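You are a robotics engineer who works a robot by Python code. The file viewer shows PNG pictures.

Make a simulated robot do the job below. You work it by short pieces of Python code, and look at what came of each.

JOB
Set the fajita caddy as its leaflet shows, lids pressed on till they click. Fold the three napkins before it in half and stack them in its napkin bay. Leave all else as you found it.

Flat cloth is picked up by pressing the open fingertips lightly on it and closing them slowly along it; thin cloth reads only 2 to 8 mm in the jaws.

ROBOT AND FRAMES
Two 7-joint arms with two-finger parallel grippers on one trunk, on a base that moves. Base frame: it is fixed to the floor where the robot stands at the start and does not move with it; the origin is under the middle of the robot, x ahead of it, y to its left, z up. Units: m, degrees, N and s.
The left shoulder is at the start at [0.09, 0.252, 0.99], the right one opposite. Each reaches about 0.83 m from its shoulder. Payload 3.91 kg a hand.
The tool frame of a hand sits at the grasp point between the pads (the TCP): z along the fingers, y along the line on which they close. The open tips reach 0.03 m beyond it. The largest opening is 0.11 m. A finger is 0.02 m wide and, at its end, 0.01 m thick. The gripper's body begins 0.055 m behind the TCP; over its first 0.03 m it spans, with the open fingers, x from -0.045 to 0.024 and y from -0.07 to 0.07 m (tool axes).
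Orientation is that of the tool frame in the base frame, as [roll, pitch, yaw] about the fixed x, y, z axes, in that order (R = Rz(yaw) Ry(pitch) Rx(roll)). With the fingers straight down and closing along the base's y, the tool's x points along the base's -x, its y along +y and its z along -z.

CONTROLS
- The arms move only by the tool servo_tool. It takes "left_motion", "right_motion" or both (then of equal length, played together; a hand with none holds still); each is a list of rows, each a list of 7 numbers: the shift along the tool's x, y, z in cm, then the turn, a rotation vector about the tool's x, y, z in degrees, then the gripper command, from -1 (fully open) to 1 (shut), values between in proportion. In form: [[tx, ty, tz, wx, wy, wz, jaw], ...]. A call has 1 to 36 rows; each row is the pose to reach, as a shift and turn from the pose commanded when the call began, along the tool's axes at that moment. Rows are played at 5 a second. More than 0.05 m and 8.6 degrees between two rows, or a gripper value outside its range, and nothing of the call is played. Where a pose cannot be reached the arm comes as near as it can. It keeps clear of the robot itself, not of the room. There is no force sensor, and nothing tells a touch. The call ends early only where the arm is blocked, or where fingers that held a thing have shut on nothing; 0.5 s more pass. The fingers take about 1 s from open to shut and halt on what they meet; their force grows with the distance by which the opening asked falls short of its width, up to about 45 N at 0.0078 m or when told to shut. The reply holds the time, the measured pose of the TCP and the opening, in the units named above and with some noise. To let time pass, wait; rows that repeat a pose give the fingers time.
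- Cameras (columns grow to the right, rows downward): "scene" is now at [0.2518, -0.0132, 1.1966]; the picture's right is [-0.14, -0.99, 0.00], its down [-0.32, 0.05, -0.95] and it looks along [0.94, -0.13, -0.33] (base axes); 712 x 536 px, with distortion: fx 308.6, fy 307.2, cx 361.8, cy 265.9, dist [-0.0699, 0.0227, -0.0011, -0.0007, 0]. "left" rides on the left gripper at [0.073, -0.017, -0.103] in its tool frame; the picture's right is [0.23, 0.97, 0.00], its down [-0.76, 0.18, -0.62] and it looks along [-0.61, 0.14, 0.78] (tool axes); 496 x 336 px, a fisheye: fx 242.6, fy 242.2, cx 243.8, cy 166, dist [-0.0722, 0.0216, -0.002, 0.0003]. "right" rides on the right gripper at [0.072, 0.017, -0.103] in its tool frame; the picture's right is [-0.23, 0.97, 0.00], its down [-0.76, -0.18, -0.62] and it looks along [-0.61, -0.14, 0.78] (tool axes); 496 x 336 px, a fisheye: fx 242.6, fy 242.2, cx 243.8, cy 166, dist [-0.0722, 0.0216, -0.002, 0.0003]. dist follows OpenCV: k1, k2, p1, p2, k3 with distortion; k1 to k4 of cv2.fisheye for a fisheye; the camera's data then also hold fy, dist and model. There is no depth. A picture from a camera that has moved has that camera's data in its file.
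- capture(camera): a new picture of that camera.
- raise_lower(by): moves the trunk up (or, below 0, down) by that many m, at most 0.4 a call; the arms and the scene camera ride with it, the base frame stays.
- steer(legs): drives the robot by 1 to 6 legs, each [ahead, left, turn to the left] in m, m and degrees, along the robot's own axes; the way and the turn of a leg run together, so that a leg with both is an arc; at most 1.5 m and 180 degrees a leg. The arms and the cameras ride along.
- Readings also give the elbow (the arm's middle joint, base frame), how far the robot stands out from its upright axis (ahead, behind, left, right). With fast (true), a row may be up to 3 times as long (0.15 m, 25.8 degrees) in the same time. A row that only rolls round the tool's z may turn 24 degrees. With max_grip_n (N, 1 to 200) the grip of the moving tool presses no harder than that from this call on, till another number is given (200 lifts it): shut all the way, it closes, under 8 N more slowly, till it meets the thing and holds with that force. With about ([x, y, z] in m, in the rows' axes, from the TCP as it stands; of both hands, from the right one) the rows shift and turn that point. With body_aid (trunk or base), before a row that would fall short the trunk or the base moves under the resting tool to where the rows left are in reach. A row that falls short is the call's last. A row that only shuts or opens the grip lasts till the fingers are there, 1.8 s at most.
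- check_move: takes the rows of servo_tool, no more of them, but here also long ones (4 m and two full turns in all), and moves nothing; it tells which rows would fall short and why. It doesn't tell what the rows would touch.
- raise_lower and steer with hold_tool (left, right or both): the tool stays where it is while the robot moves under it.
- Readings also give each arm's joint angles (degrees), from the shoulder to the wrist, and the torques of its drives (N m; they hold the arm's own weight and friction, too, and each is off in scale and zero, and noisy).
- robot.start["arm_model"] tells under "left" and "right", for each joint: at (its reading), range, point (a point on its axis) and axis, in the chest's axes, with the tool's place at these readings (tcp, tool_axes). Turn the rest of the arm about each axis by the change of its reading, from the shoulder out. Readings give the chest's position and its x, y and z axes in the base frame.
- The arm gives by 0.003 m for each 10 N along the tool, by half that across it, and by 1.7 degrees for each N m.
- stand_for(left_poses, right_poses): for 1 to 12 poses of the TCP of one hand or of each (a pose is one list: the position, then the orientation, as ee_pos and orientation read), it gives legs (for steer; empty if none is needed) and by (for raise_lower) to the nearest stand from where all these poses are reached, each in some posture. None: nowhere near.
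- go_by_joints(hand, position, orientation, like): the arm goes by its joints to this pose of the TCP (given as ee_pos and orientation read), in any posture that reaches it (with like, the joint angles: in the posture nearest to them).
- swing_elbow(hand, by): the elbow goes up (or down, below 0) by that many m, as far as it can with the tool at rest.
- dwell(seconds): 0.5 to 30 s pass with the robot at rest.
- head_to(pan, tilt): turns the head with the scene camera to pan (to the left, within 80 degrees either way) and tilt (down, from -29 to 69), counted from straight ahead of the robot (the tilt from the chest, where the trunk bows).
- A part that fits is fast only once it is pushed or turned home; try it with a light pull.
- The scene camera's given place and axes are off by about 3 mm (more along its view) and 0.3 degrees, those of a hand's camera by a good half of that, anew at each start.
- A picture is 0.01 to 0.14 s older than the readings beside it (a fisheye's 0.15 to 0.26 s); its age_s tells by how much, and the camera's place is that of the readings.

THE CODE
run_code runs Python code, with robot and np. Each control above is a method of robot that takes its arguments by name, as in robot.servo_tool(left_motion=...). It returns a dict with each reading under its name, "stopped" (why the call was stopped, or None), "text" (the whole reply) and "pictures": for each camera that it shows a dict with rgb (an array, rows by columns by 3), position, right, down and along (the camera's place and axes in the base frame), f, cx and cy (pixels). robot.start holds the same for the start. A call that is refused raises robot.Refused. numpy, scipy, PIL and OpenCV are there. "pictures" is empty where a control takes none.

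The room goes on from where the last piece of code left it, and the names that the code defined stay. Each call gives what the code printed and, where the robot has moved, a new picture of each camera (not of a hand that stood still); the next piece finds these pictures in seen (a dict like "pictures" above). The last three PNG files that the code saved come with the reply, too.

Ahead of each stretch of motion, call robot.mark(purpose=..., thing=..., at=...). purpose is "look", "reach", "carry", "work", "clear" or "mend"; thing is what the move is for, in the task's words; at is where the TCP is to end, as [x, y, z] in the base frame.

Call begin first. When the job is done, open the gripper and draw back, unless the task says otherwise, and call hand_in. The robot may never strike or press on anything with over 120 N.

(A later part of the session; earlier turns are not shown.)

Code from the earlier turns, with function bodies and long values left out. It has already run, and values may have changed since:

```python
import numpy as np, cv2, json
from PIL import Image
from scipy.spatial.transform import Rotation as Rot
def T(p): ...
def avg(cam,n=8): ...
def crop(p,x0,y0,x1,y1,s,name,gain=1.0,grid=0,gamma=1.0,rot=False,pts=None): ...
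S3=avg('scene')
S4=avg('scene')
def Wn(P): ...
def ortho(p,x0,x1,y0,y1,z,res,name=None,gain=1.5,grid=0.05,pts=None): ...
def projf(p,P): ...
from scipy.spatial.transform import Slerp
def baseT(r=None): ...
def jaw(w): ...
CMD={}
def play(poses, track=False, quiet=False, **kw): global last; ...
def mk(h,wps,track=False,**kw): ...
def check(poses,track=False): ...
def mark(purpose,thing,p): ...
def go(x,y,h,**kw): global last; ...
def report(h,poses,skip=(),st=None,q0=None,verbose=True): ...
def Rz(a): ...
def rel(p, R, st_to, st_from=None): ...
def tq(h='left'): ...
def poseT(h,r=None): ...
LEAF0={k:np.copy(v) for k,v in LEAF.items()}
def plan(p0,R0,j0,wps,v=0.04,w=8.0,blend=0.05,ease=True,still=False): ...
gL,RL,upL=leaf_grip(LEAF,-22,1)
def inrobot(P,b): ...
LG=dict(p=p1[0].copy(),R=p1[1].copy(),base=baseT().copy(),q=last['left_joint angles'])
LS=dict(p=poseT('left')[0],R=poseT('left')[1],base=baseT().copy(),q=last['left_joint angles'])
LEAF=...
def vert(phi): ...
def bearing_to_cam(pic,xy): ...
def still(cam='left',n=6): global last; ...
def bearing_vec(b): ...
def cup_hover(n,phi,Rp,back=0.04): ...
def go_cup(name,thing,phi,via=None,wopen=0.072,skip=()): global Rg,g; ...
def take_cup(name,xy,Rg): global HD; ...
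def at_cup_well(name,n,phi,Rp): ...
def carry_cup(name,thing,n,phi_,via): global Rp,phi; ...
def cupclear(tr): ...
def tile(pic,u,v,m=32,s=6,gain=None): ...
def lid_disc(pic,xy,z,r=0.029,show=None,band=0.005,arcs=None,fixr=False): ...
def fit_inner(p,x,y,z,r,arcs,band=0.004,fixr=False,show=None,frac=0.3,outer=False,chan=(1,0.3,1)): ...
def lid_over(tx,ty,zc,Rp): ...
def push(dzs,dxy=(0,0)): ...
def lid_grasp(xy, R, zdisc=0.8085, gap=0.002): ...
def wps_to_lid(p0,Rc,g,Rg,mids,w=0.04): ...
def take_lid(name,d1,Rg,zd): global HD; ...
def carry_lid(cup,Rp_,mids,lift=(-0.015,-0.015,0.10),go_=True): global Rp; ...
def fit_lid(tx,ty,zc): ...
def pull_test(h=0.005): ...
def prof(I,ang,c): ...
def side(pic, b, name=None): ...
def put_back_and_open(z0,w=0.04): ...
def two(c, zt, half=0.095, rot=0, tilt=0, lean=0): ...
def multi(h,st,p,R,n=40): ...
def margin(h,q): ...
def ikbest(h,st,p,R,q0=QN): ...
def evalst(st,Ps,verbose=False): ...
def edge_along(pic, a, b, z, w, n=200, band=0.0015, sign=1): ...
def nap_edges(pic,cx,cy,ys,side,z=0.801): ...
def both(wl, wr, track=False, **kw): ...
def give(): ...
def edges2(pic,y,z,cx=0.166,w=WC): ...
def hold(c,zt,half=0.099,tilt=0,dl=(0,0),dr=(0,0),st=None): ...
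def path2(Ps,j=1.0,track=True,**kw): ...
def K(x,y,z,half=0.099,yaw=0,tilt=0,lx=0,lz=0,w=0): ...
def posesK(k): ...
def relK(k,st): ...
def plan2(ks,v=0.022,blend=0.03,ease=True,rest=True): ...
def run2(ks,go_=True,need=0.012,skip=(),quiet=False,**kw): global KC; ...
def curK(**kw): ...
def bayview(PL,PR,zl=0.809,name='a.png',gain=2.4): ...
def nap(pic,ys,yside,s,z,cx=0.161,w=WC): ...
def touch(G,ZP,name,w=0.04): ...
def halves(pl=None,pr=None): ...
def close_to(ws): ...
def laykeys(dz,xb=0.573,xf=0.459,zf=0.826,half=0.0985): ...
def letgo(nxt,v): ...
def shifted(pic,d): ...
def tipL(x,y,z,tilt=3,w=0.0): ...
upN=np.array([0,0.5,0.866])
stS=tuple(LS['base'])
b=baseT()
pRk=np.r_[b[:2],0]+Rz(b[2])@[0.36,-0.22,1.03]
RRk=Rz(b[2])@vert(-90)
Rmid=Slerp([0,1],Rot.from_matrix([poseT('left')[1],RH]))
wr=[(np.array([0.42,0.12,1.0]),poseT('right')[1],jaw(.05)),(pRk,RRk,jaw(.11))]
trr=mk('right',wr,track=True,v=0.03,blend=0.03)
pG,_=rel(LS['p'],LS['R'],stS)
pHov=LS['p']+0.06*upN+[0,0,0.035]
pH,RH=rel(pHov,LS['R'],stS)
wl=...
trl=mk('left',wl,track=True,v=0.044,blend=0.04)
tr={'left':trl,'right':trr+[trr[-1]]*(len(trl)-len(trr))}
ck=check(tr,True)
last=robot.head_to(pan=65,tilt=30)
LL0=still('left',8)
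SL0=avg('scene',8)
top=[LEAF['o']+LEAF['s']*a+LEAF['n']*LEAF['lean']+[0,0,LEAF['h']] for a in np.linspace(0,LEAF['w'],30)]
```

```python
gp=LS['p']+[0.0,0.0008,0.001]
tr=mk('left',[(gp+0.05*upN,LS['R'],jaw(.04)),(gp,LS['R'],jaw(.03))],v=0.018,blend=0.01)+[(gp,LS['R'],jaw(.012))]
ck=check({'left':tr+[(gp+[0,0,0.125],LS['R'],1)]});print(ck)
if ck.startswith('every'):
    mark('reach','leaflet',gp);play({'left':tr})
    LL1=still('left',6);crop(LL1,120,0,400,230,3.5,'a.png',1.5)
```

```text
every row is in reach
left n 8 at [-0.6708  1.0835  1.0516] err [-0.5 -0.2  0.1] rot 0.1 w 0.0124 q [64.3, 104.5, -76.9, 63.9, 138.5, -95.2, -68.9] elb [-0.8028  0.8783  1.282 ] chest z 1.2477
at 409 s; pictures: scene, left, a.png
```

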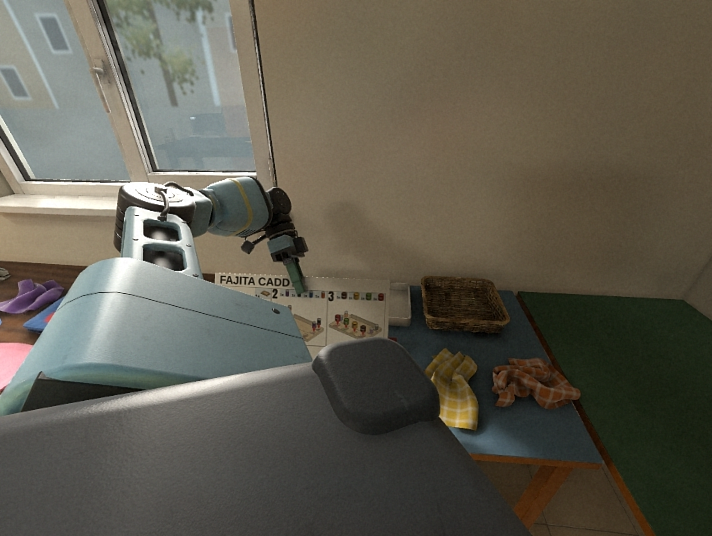

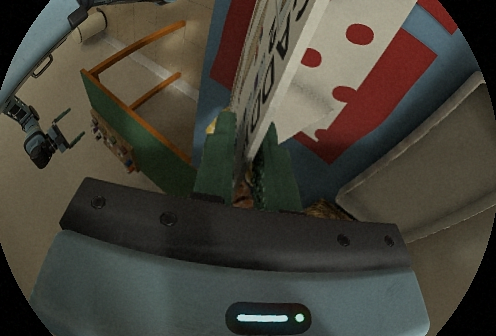

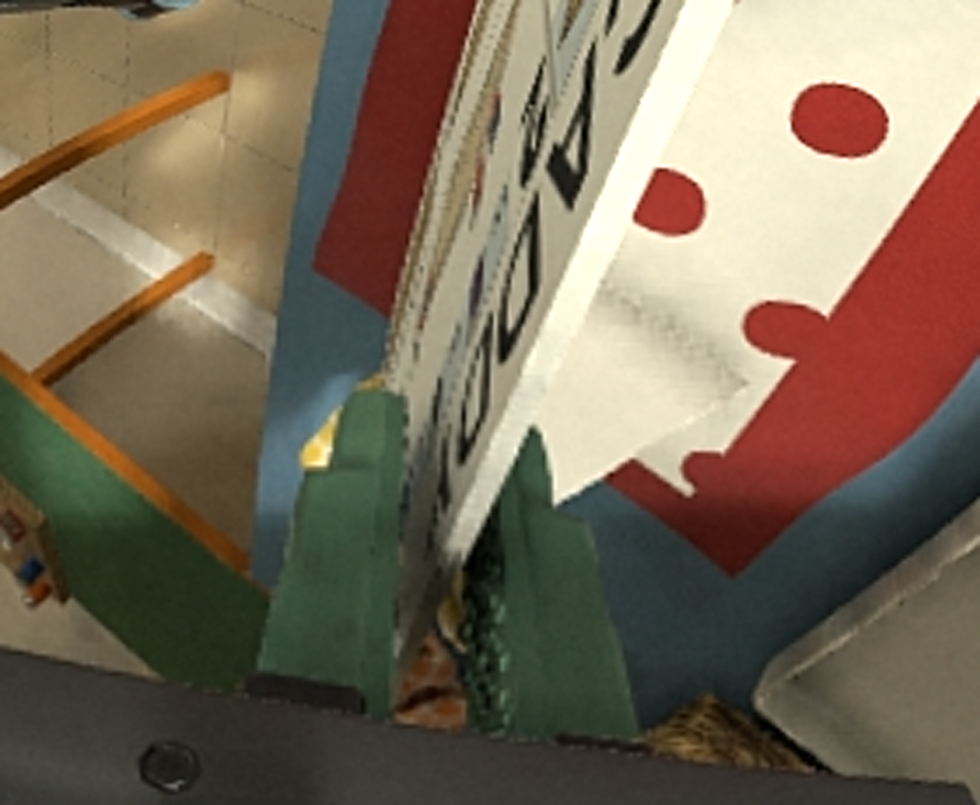

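```python
Rs=LS['R']
play({'left':[(gp,Rs,1.0)]},track=True,max_grip_n=40);print(last['left_gripper_width'])
assert 0.001<last['left_gripper_width']<0.006
mark('carry','leaflet',LG['p'])
play({'left':[(gp+[0,0,d],Rs,1.0) for d in (0.003,0.008,0.016,0.025,0.03,0.03)]},track=True)
LL2=still('left',6);crop(LL2,150,0,480,230,3,'a.png',1.5)
ortho(LL0,-0.85,-0.35,0.8,1.3,0.80,0.001,'b.png',1.3);ortho(LL2,-0.85,-0.35,0.8,1.3,0.80,0.001,'c.png',1.3)
```

```text
left n 1 at [-0.6708  1.0835  1.0518] err [-0.5 -0.2  0.2] rot 0.1 w 0.0028 q [64.3, 104.5, -76.9, 63.9, 138.5, -95.2, -68.9] elb [-0.8028  0.8783  1.282 ] chest z 1.2477
0.0028
left n 6 at [-0.6707  1.0844  1.0809] err [-0.4  0.7 -0.7] rot 0.2 w 0.0028 q [64.7, 106.0, -72.4, 64.5, 136.9, -98.6, -66.2] elb [-0.8075  0.8741  1.289 ] chest z 1.2477
at 411 s; pictures: scene, left, a.png, b.png, c.png
```

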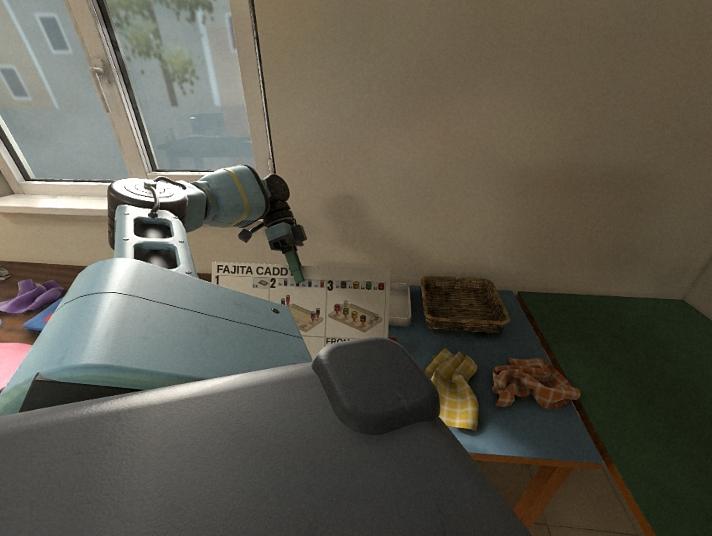

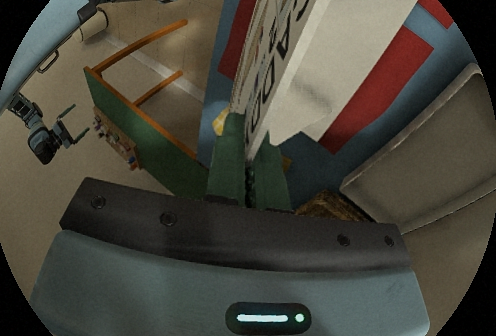

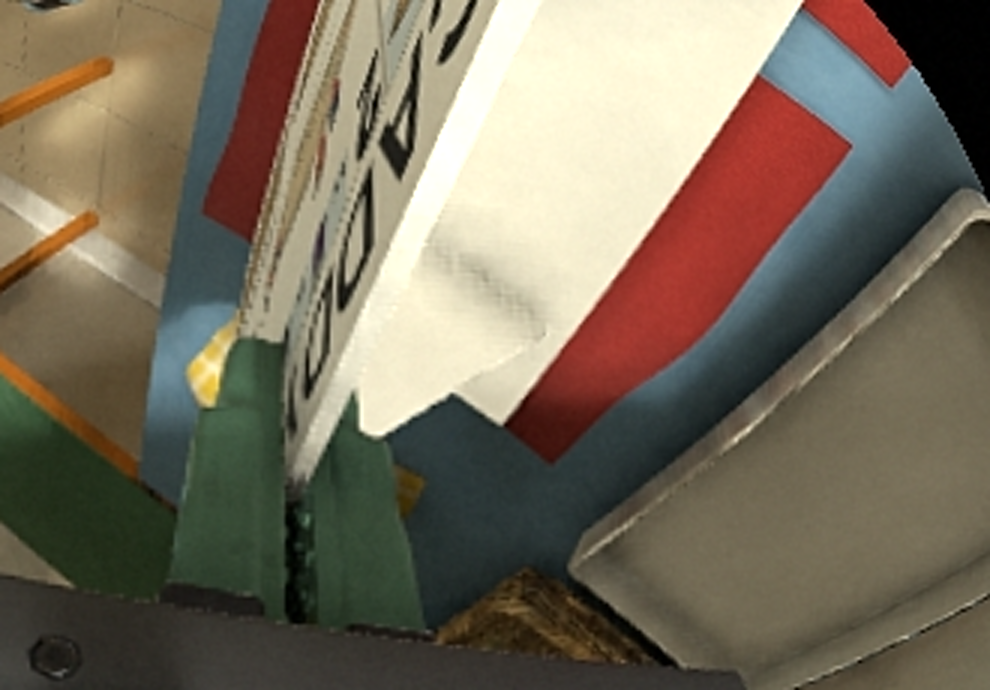

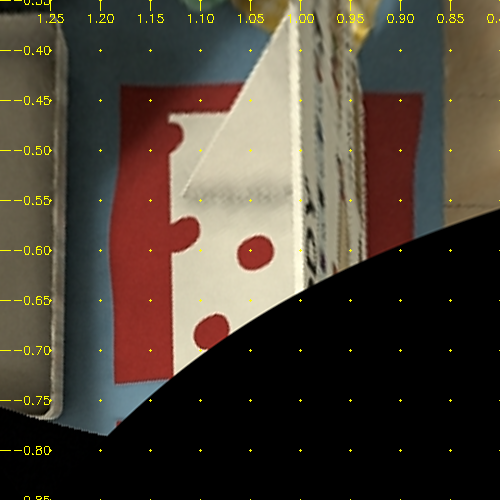

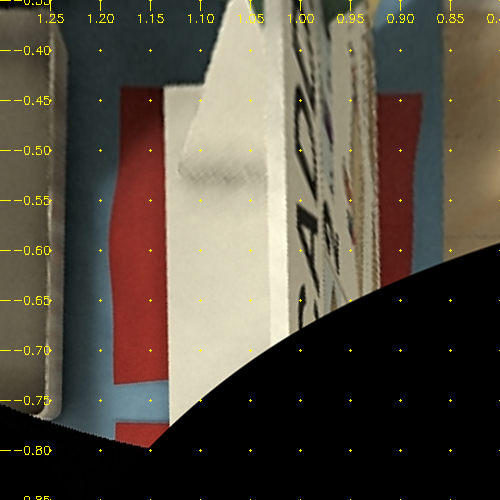

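```python
tr=mk('left',[(gp+[0,0,0.125],Rs,1.0)],track=True,v=0.022);play({'left':tr},track=True)
p,Rr=poseT('left');b=baseT();D=LG['R']@Rr.T;dy=np.degrees(np.arctan2(D[1,0],D[0,0]))
tb=LG['p'][:2]-(Rz(dy)@np.r_[p[:2]-b[:2],0])[:2];print(tb,b[2]+dy,LG['base'],np.hypot(tb[0]+0.06,tb[1]-0.888))
assert last['left_gripper_width']>0.001 and np.linalg.norm(tb-LG['base'][:2])<0.03
go(tb[0],tb[1],b[2]+dy);print(poseT('left')[0],LG['p'],last['left_gripper_width'])
LL3=still('left',6);crop(LL3,0,0,496,336,2,'a.png',2.0)
```

```text
left n 6 at [-0.67    1.0832  1.1765] err [ 0.2 -0.5 -0.1] rot 0.2 w 0.0028 q [64.4, 107.3, -54.9, 62.4, 132.3, -112.1, -57.2] elb [-0.8093  0.8692  1.3032] chest z 1.2477
[-0.1261  0.5624] -21.689066256843308 [ -0.1355   0.5645 -21.1   ] 0.3322277821754765
base [ -0.1217   0.5577 -20.4   ] None t 416.3 [0.43, 0.28, 0.86, 0.57]
[0.312  1.1333 1.1763] [0.3094 1.1273 1.0508] 0.0028
at 417 s; pictures: scene, right, left, a.png
```

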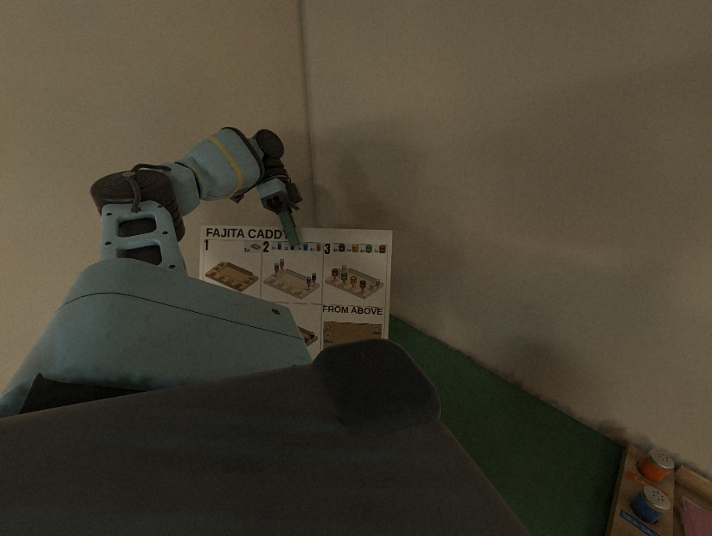

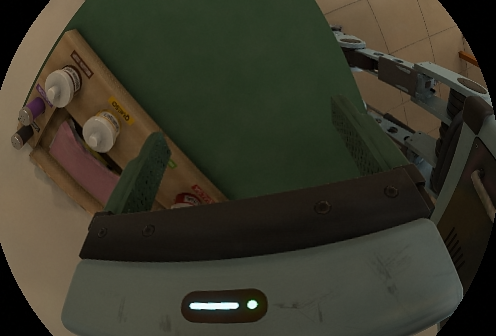

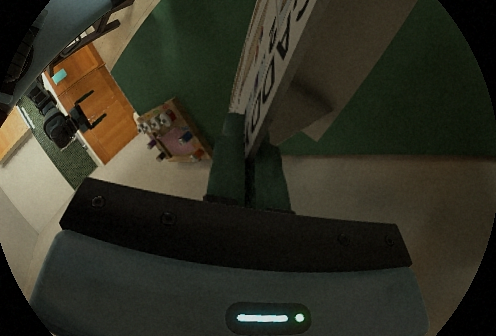

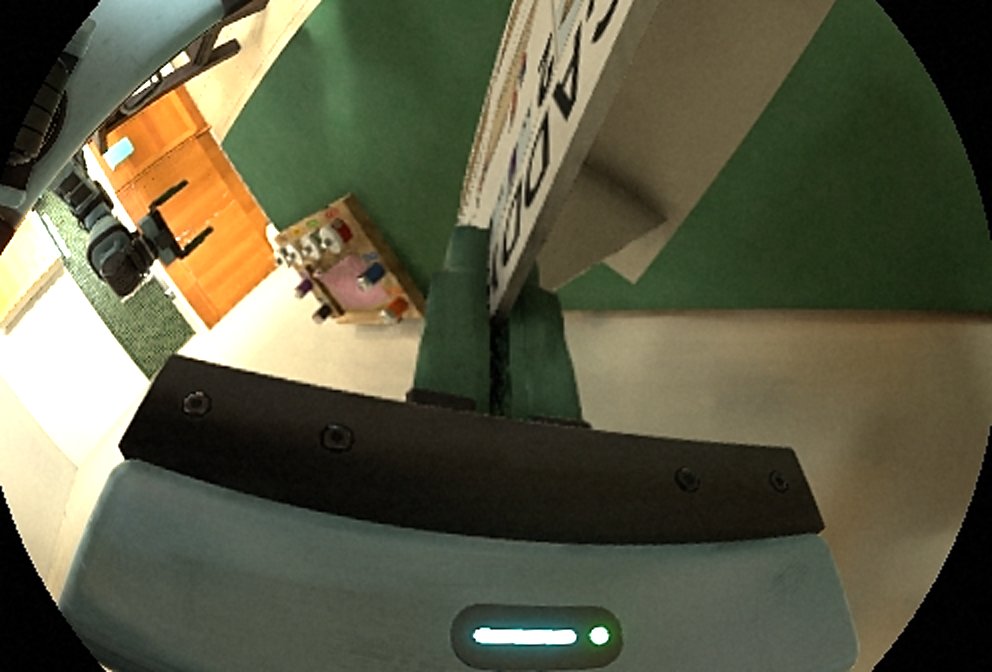

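```python
Rg_=LG['R'];g0=LG['p']
tr=mk('left',[(g0+[0,0,0.06],Rg_,1),(g0+[0,0,0.012],Rg_,1)],v=0.024,still=False)+[(g0+[0,0,d],Rg_,1) for d in (0.006,0.002,-0.0005,-0.0015,-0.0015)]
ck=check({'left':tr});print(ck)
if ck.startswith('every'):
    t0=tq('left');play({'left':tr});print(tq('left'),t0)
    LL4=still('left',6);crop(LL4,150,0,480,230,3,'a.png',2.5)
```

```text
every row is in reach
left n 11 at [0.3103 1.1279 1.0519] err [0.9 0.5 2.6] rot 0.2 w 0.0028 q [65.0, 105.0, -77.2, 65.9, 138.1, -94.8, -68.6] elb [0.065  1.1096 1.284 ] chest z 1.2478
[-1.05  9.75  4.88 -0.96  0.31 -0.81 -0.14] [ 1.31 12.82  7.47 -0.76  0.79 -0.62 -0.05]
at 420 s; pictures: scene, left, a.png
```

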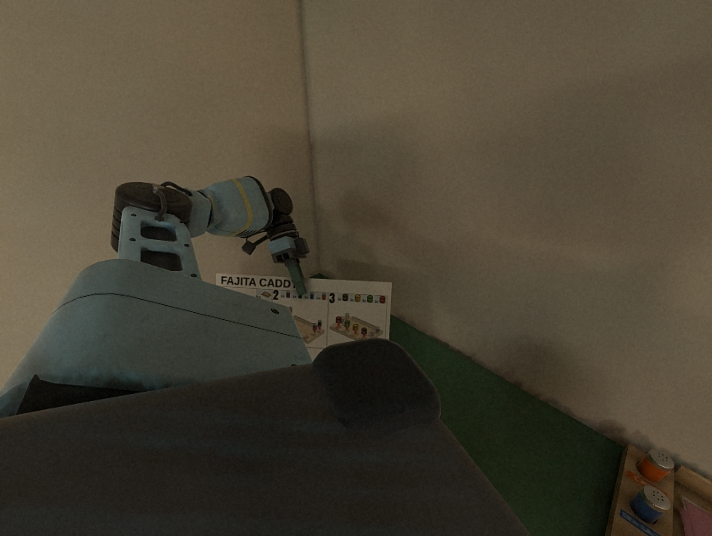

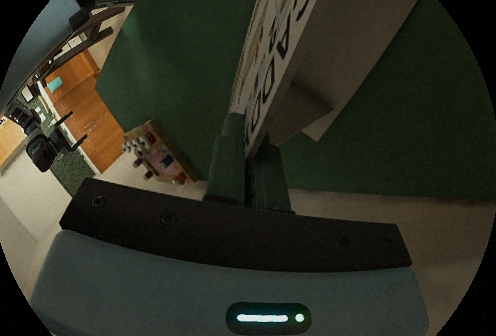

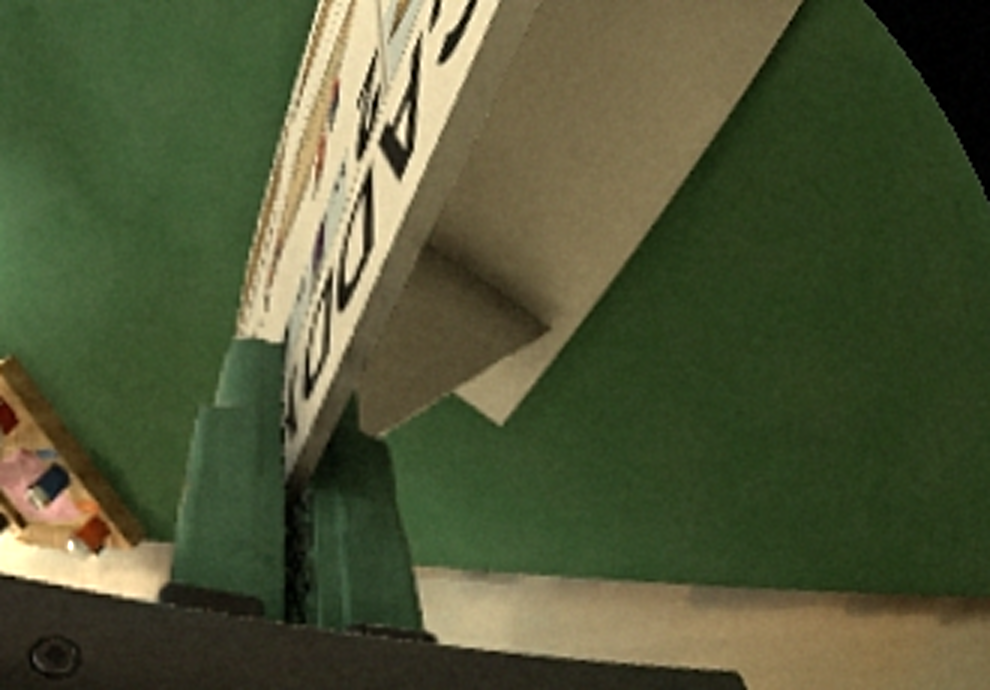

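```python
LEAF=dict(LEAF0)
p,_=poseT('left');b=baseT()
pk_=np.r_[b[:2],0]+Rz(b[2])@[0.33,0.27,1.10];Rk_=Rz(b[2])@vert(90)
Rm=Slerp([0,1],Rot.from_matrix([Rg_,Rk_]))
p1=p-[0,0,0.0005]
head=[(p1,Rg_,1.0),(p1,Rg_,jaw(.04))]
tail=plan(p1,Rg_,jaw(.04),[(p1+0.055*upL,Rg_,jaw(.04)),(p1+0.06*upL+[-0.01,-0.03,0.045],Rm(0.05).as_matrix(),jaw(.05)),(np.array([0.28,0.93,1.165]),Rm(0.4).as_matrix(),jaw(.09)),(pk_,Rk_,-1.0)],v=0.03,blend=0.015)
tr=head+tail
res,_,_=report('left',tail[3:]);ck=check({'left':tr},True);print(ck,len(tr),pk_)
if ck.startswith('every') and res['leafH'][0]>0.015 and res['leafA'][0]>0.03:
    mark('clear','leaflet',pk_);play({'left':tr},track=True)
    last=robot.head_to(pan=22,tilt=42);CMD.clear()
    SE=still('scene',10);LE=avg('left',8);RE=avg('right',8)
    Lp=LEAF0;cs=[Lp['o']+Lp['s']*a+(Lp['n']*Lp['lean']+np.array([0,0,Lp['h']]))*f for a in np.linspace(0,Lp['w'],25) for f in (0,1)]+[Lp['o']+Lp['s']*a+(Lp['n']*Lp['lean']+np.array([0,0,Lp['h']]))*f for a in (0,Lp['w']) for f in np.linspace(0,1,15)]
    crop(SE,0,100,712,500,1.7,'a.png',2.0,pts=projf(SE,Wn(np.array(cs)+[0,0,0.011])));crop(RE,0,0,250,250,4,'b.png',2.2)
```

```text
{'leafH': (0.041, 0), 'leafA': (0.116, 16), 'wall': (0.214, 0), 'item': (0.319, 16, 'red')} ikerr 0.0001 q [  73.   59.  -47.  133.   92. -113.  -20.] elb [0.253 0.979 1.17 ]
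every row is in reach 22 [0.2819 0.6958 1.1   ]
left n 22 at [0.2809 0.6953 1.1002] err [-1.  -0.5  0.2] rot 0.1 w 0.11 q [81.5, 61.8, -57.0, 133.6, 93.6, -107.4, -20.2] elb [0.252  0.9888 1.197 ] chest z 1.2475
at 427 s; pictures: scene, left, a.png, b.png
```

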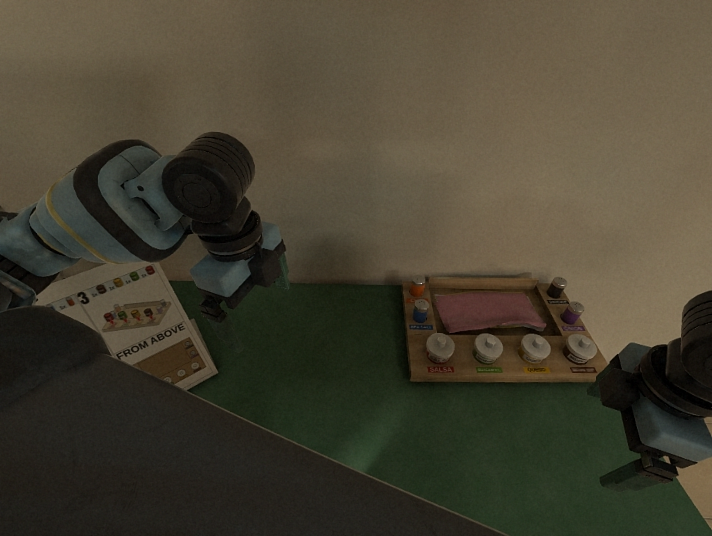

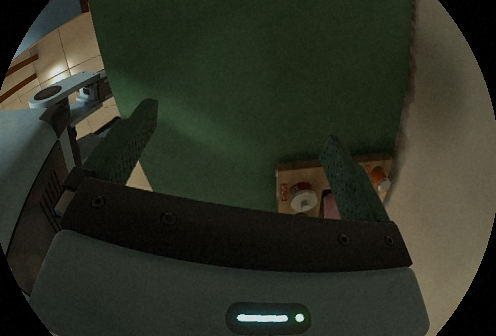

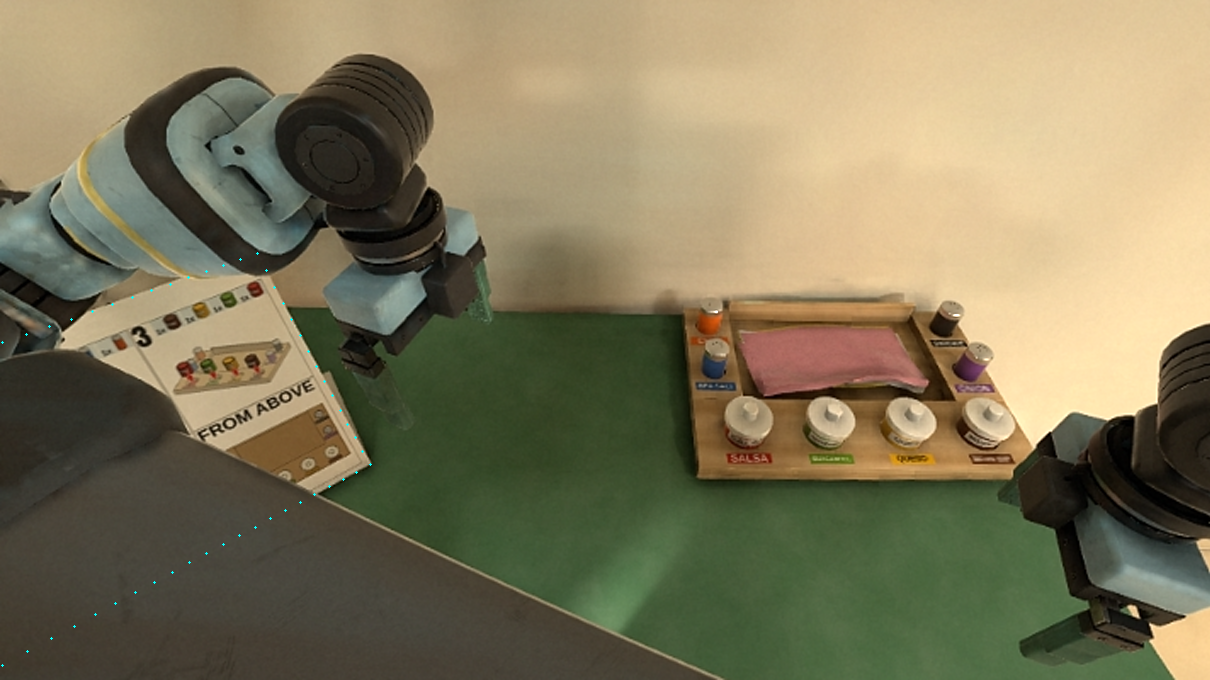

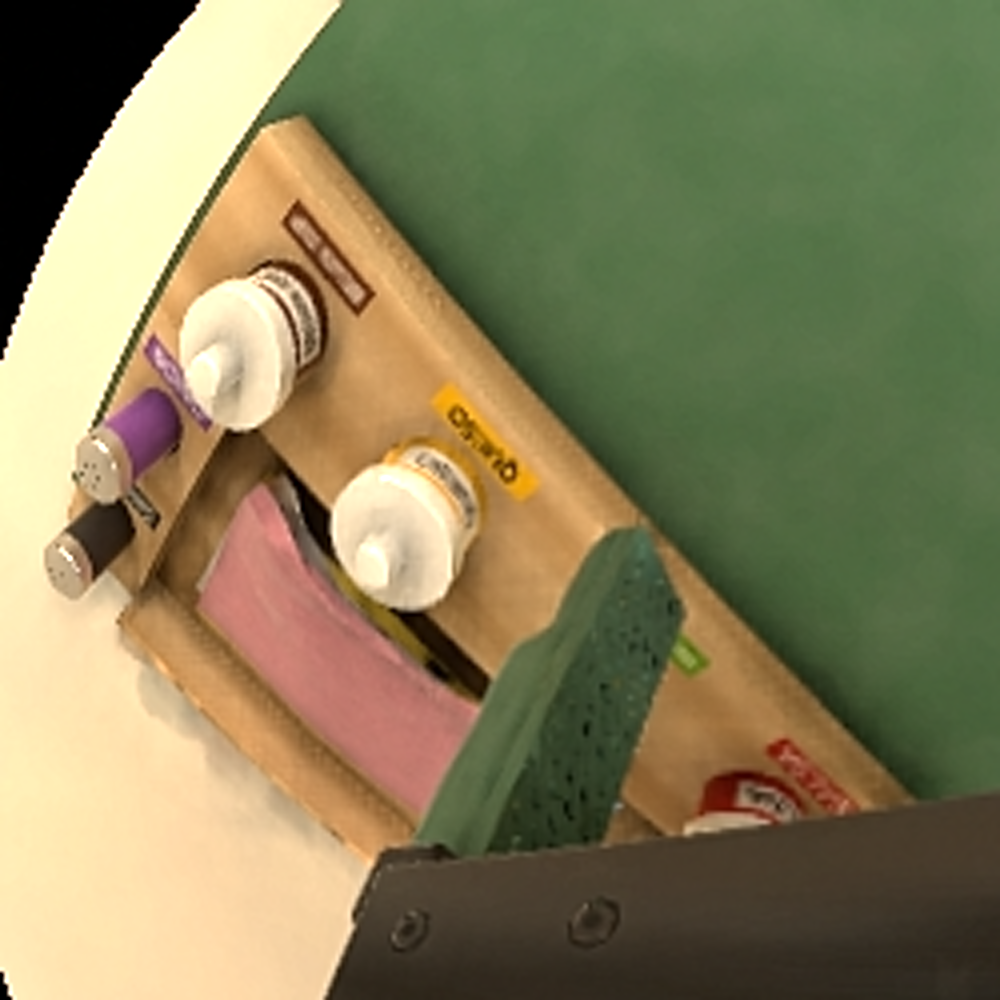

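```python
SE=avg('scene',16)
def leafview(pic,name,gain):
    Lp=LEAF0;up=Lp['n']*Lp['lean']+np.array([0,0,Lp['h']]);A,Bv=np.meshgrid(np.linspace(Lp['w'],0,1100),np.linspace(1,0,780))
    P=Lp['o']+[0,0,0.011]+A.reshape(-1,1)*Lp['s']+Bv.reshape(-1,1)*up;uv=projf(pic,Wn(P)).astype(np.float32)
    im=cv2.remap(pic.get('rgbf',pic['rgb']).astype(np.float32),uv[:,0].reshape(A.shape),uv[:,1].reshape(A.shape),cv2.INTER_CUBIC)
    Image.fromarray(np.clip(im*gain,0,255).astype(np.uint8)).save(name)
c0=LEAF0['o']+LEAF0['s']*0.21+LEAF0['n']*0.07+[0,0,0.13]
best=sorted([(round(float(np.linalg.norm(T(globals()[k]['position'])-c0)),2),k) for k in ('S1','S2','S3','S4','S5','S6','S7','S8','S9')]);print(best)
leafview(S3,'a.png',2.2);leafview(S4,'c.png',2.2);crop(SE,390,260,630,400,5,'b.png',2.1)
print(last['left_gripper_width'],last['right_gripper_width'])
```

```text
[(0.74, 'S3'), (0.79, 'S7'), (0.79, 'S8'), (0.79, 'S9'), (0.8, 'S6'), (0.92, 'S4'), (0.92, 'S5'), (1.15, 'S2'), (1.58, 'S1')]
0.11 0.1098
at 427 s; pictures: a.png, c.png, b.png
```

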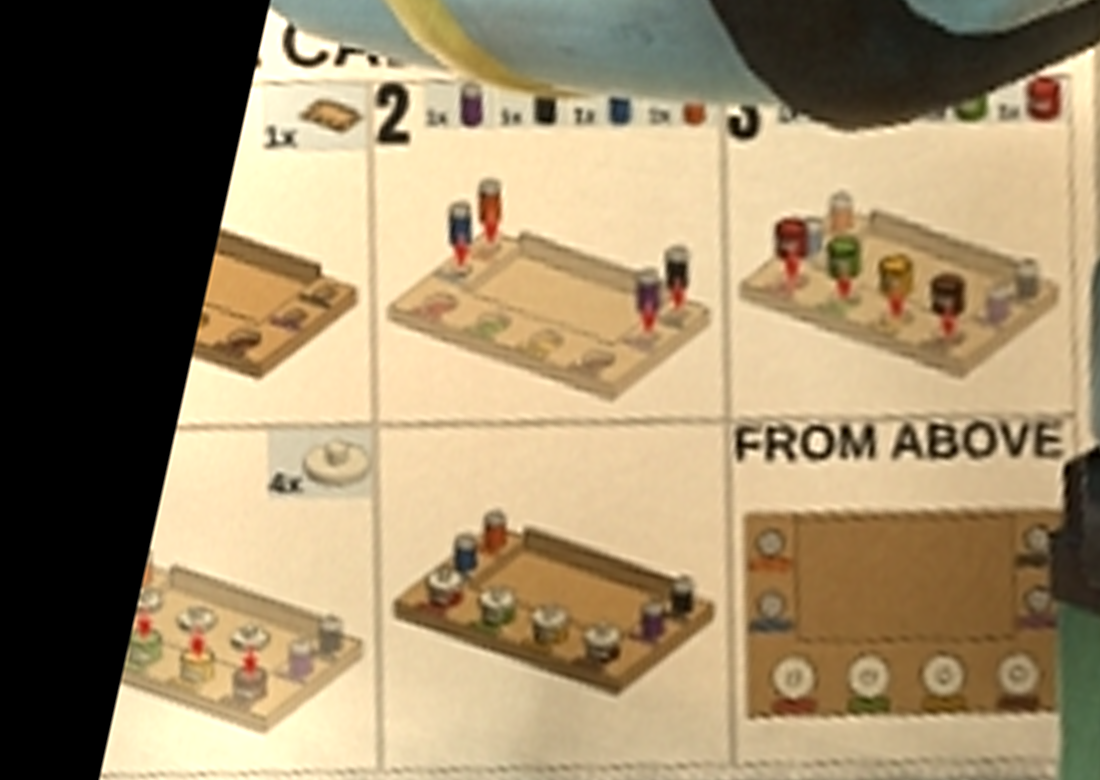

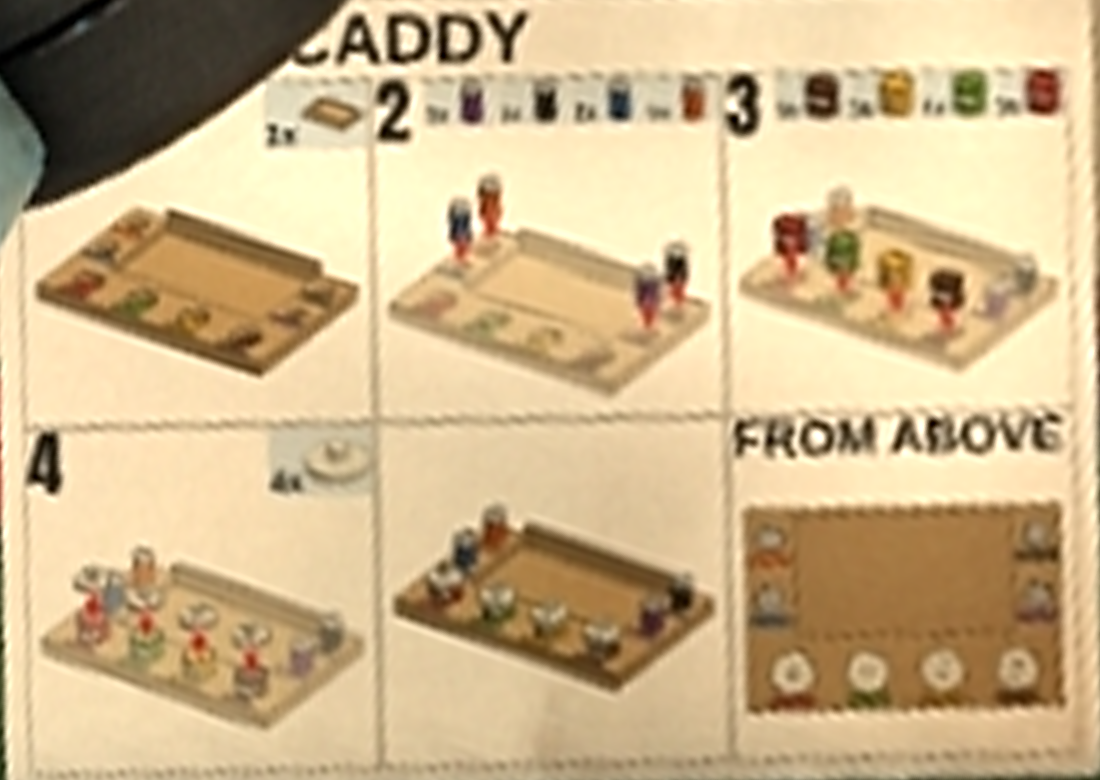

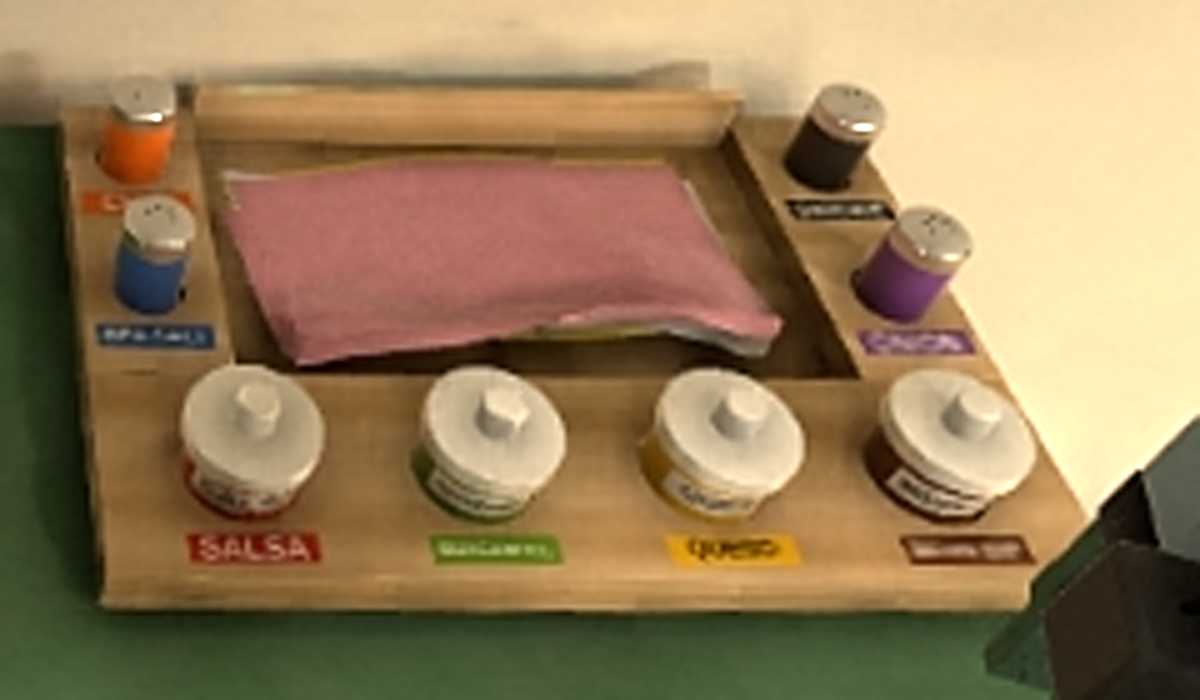

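Request:
hand_in()

```text
Handed in.
```

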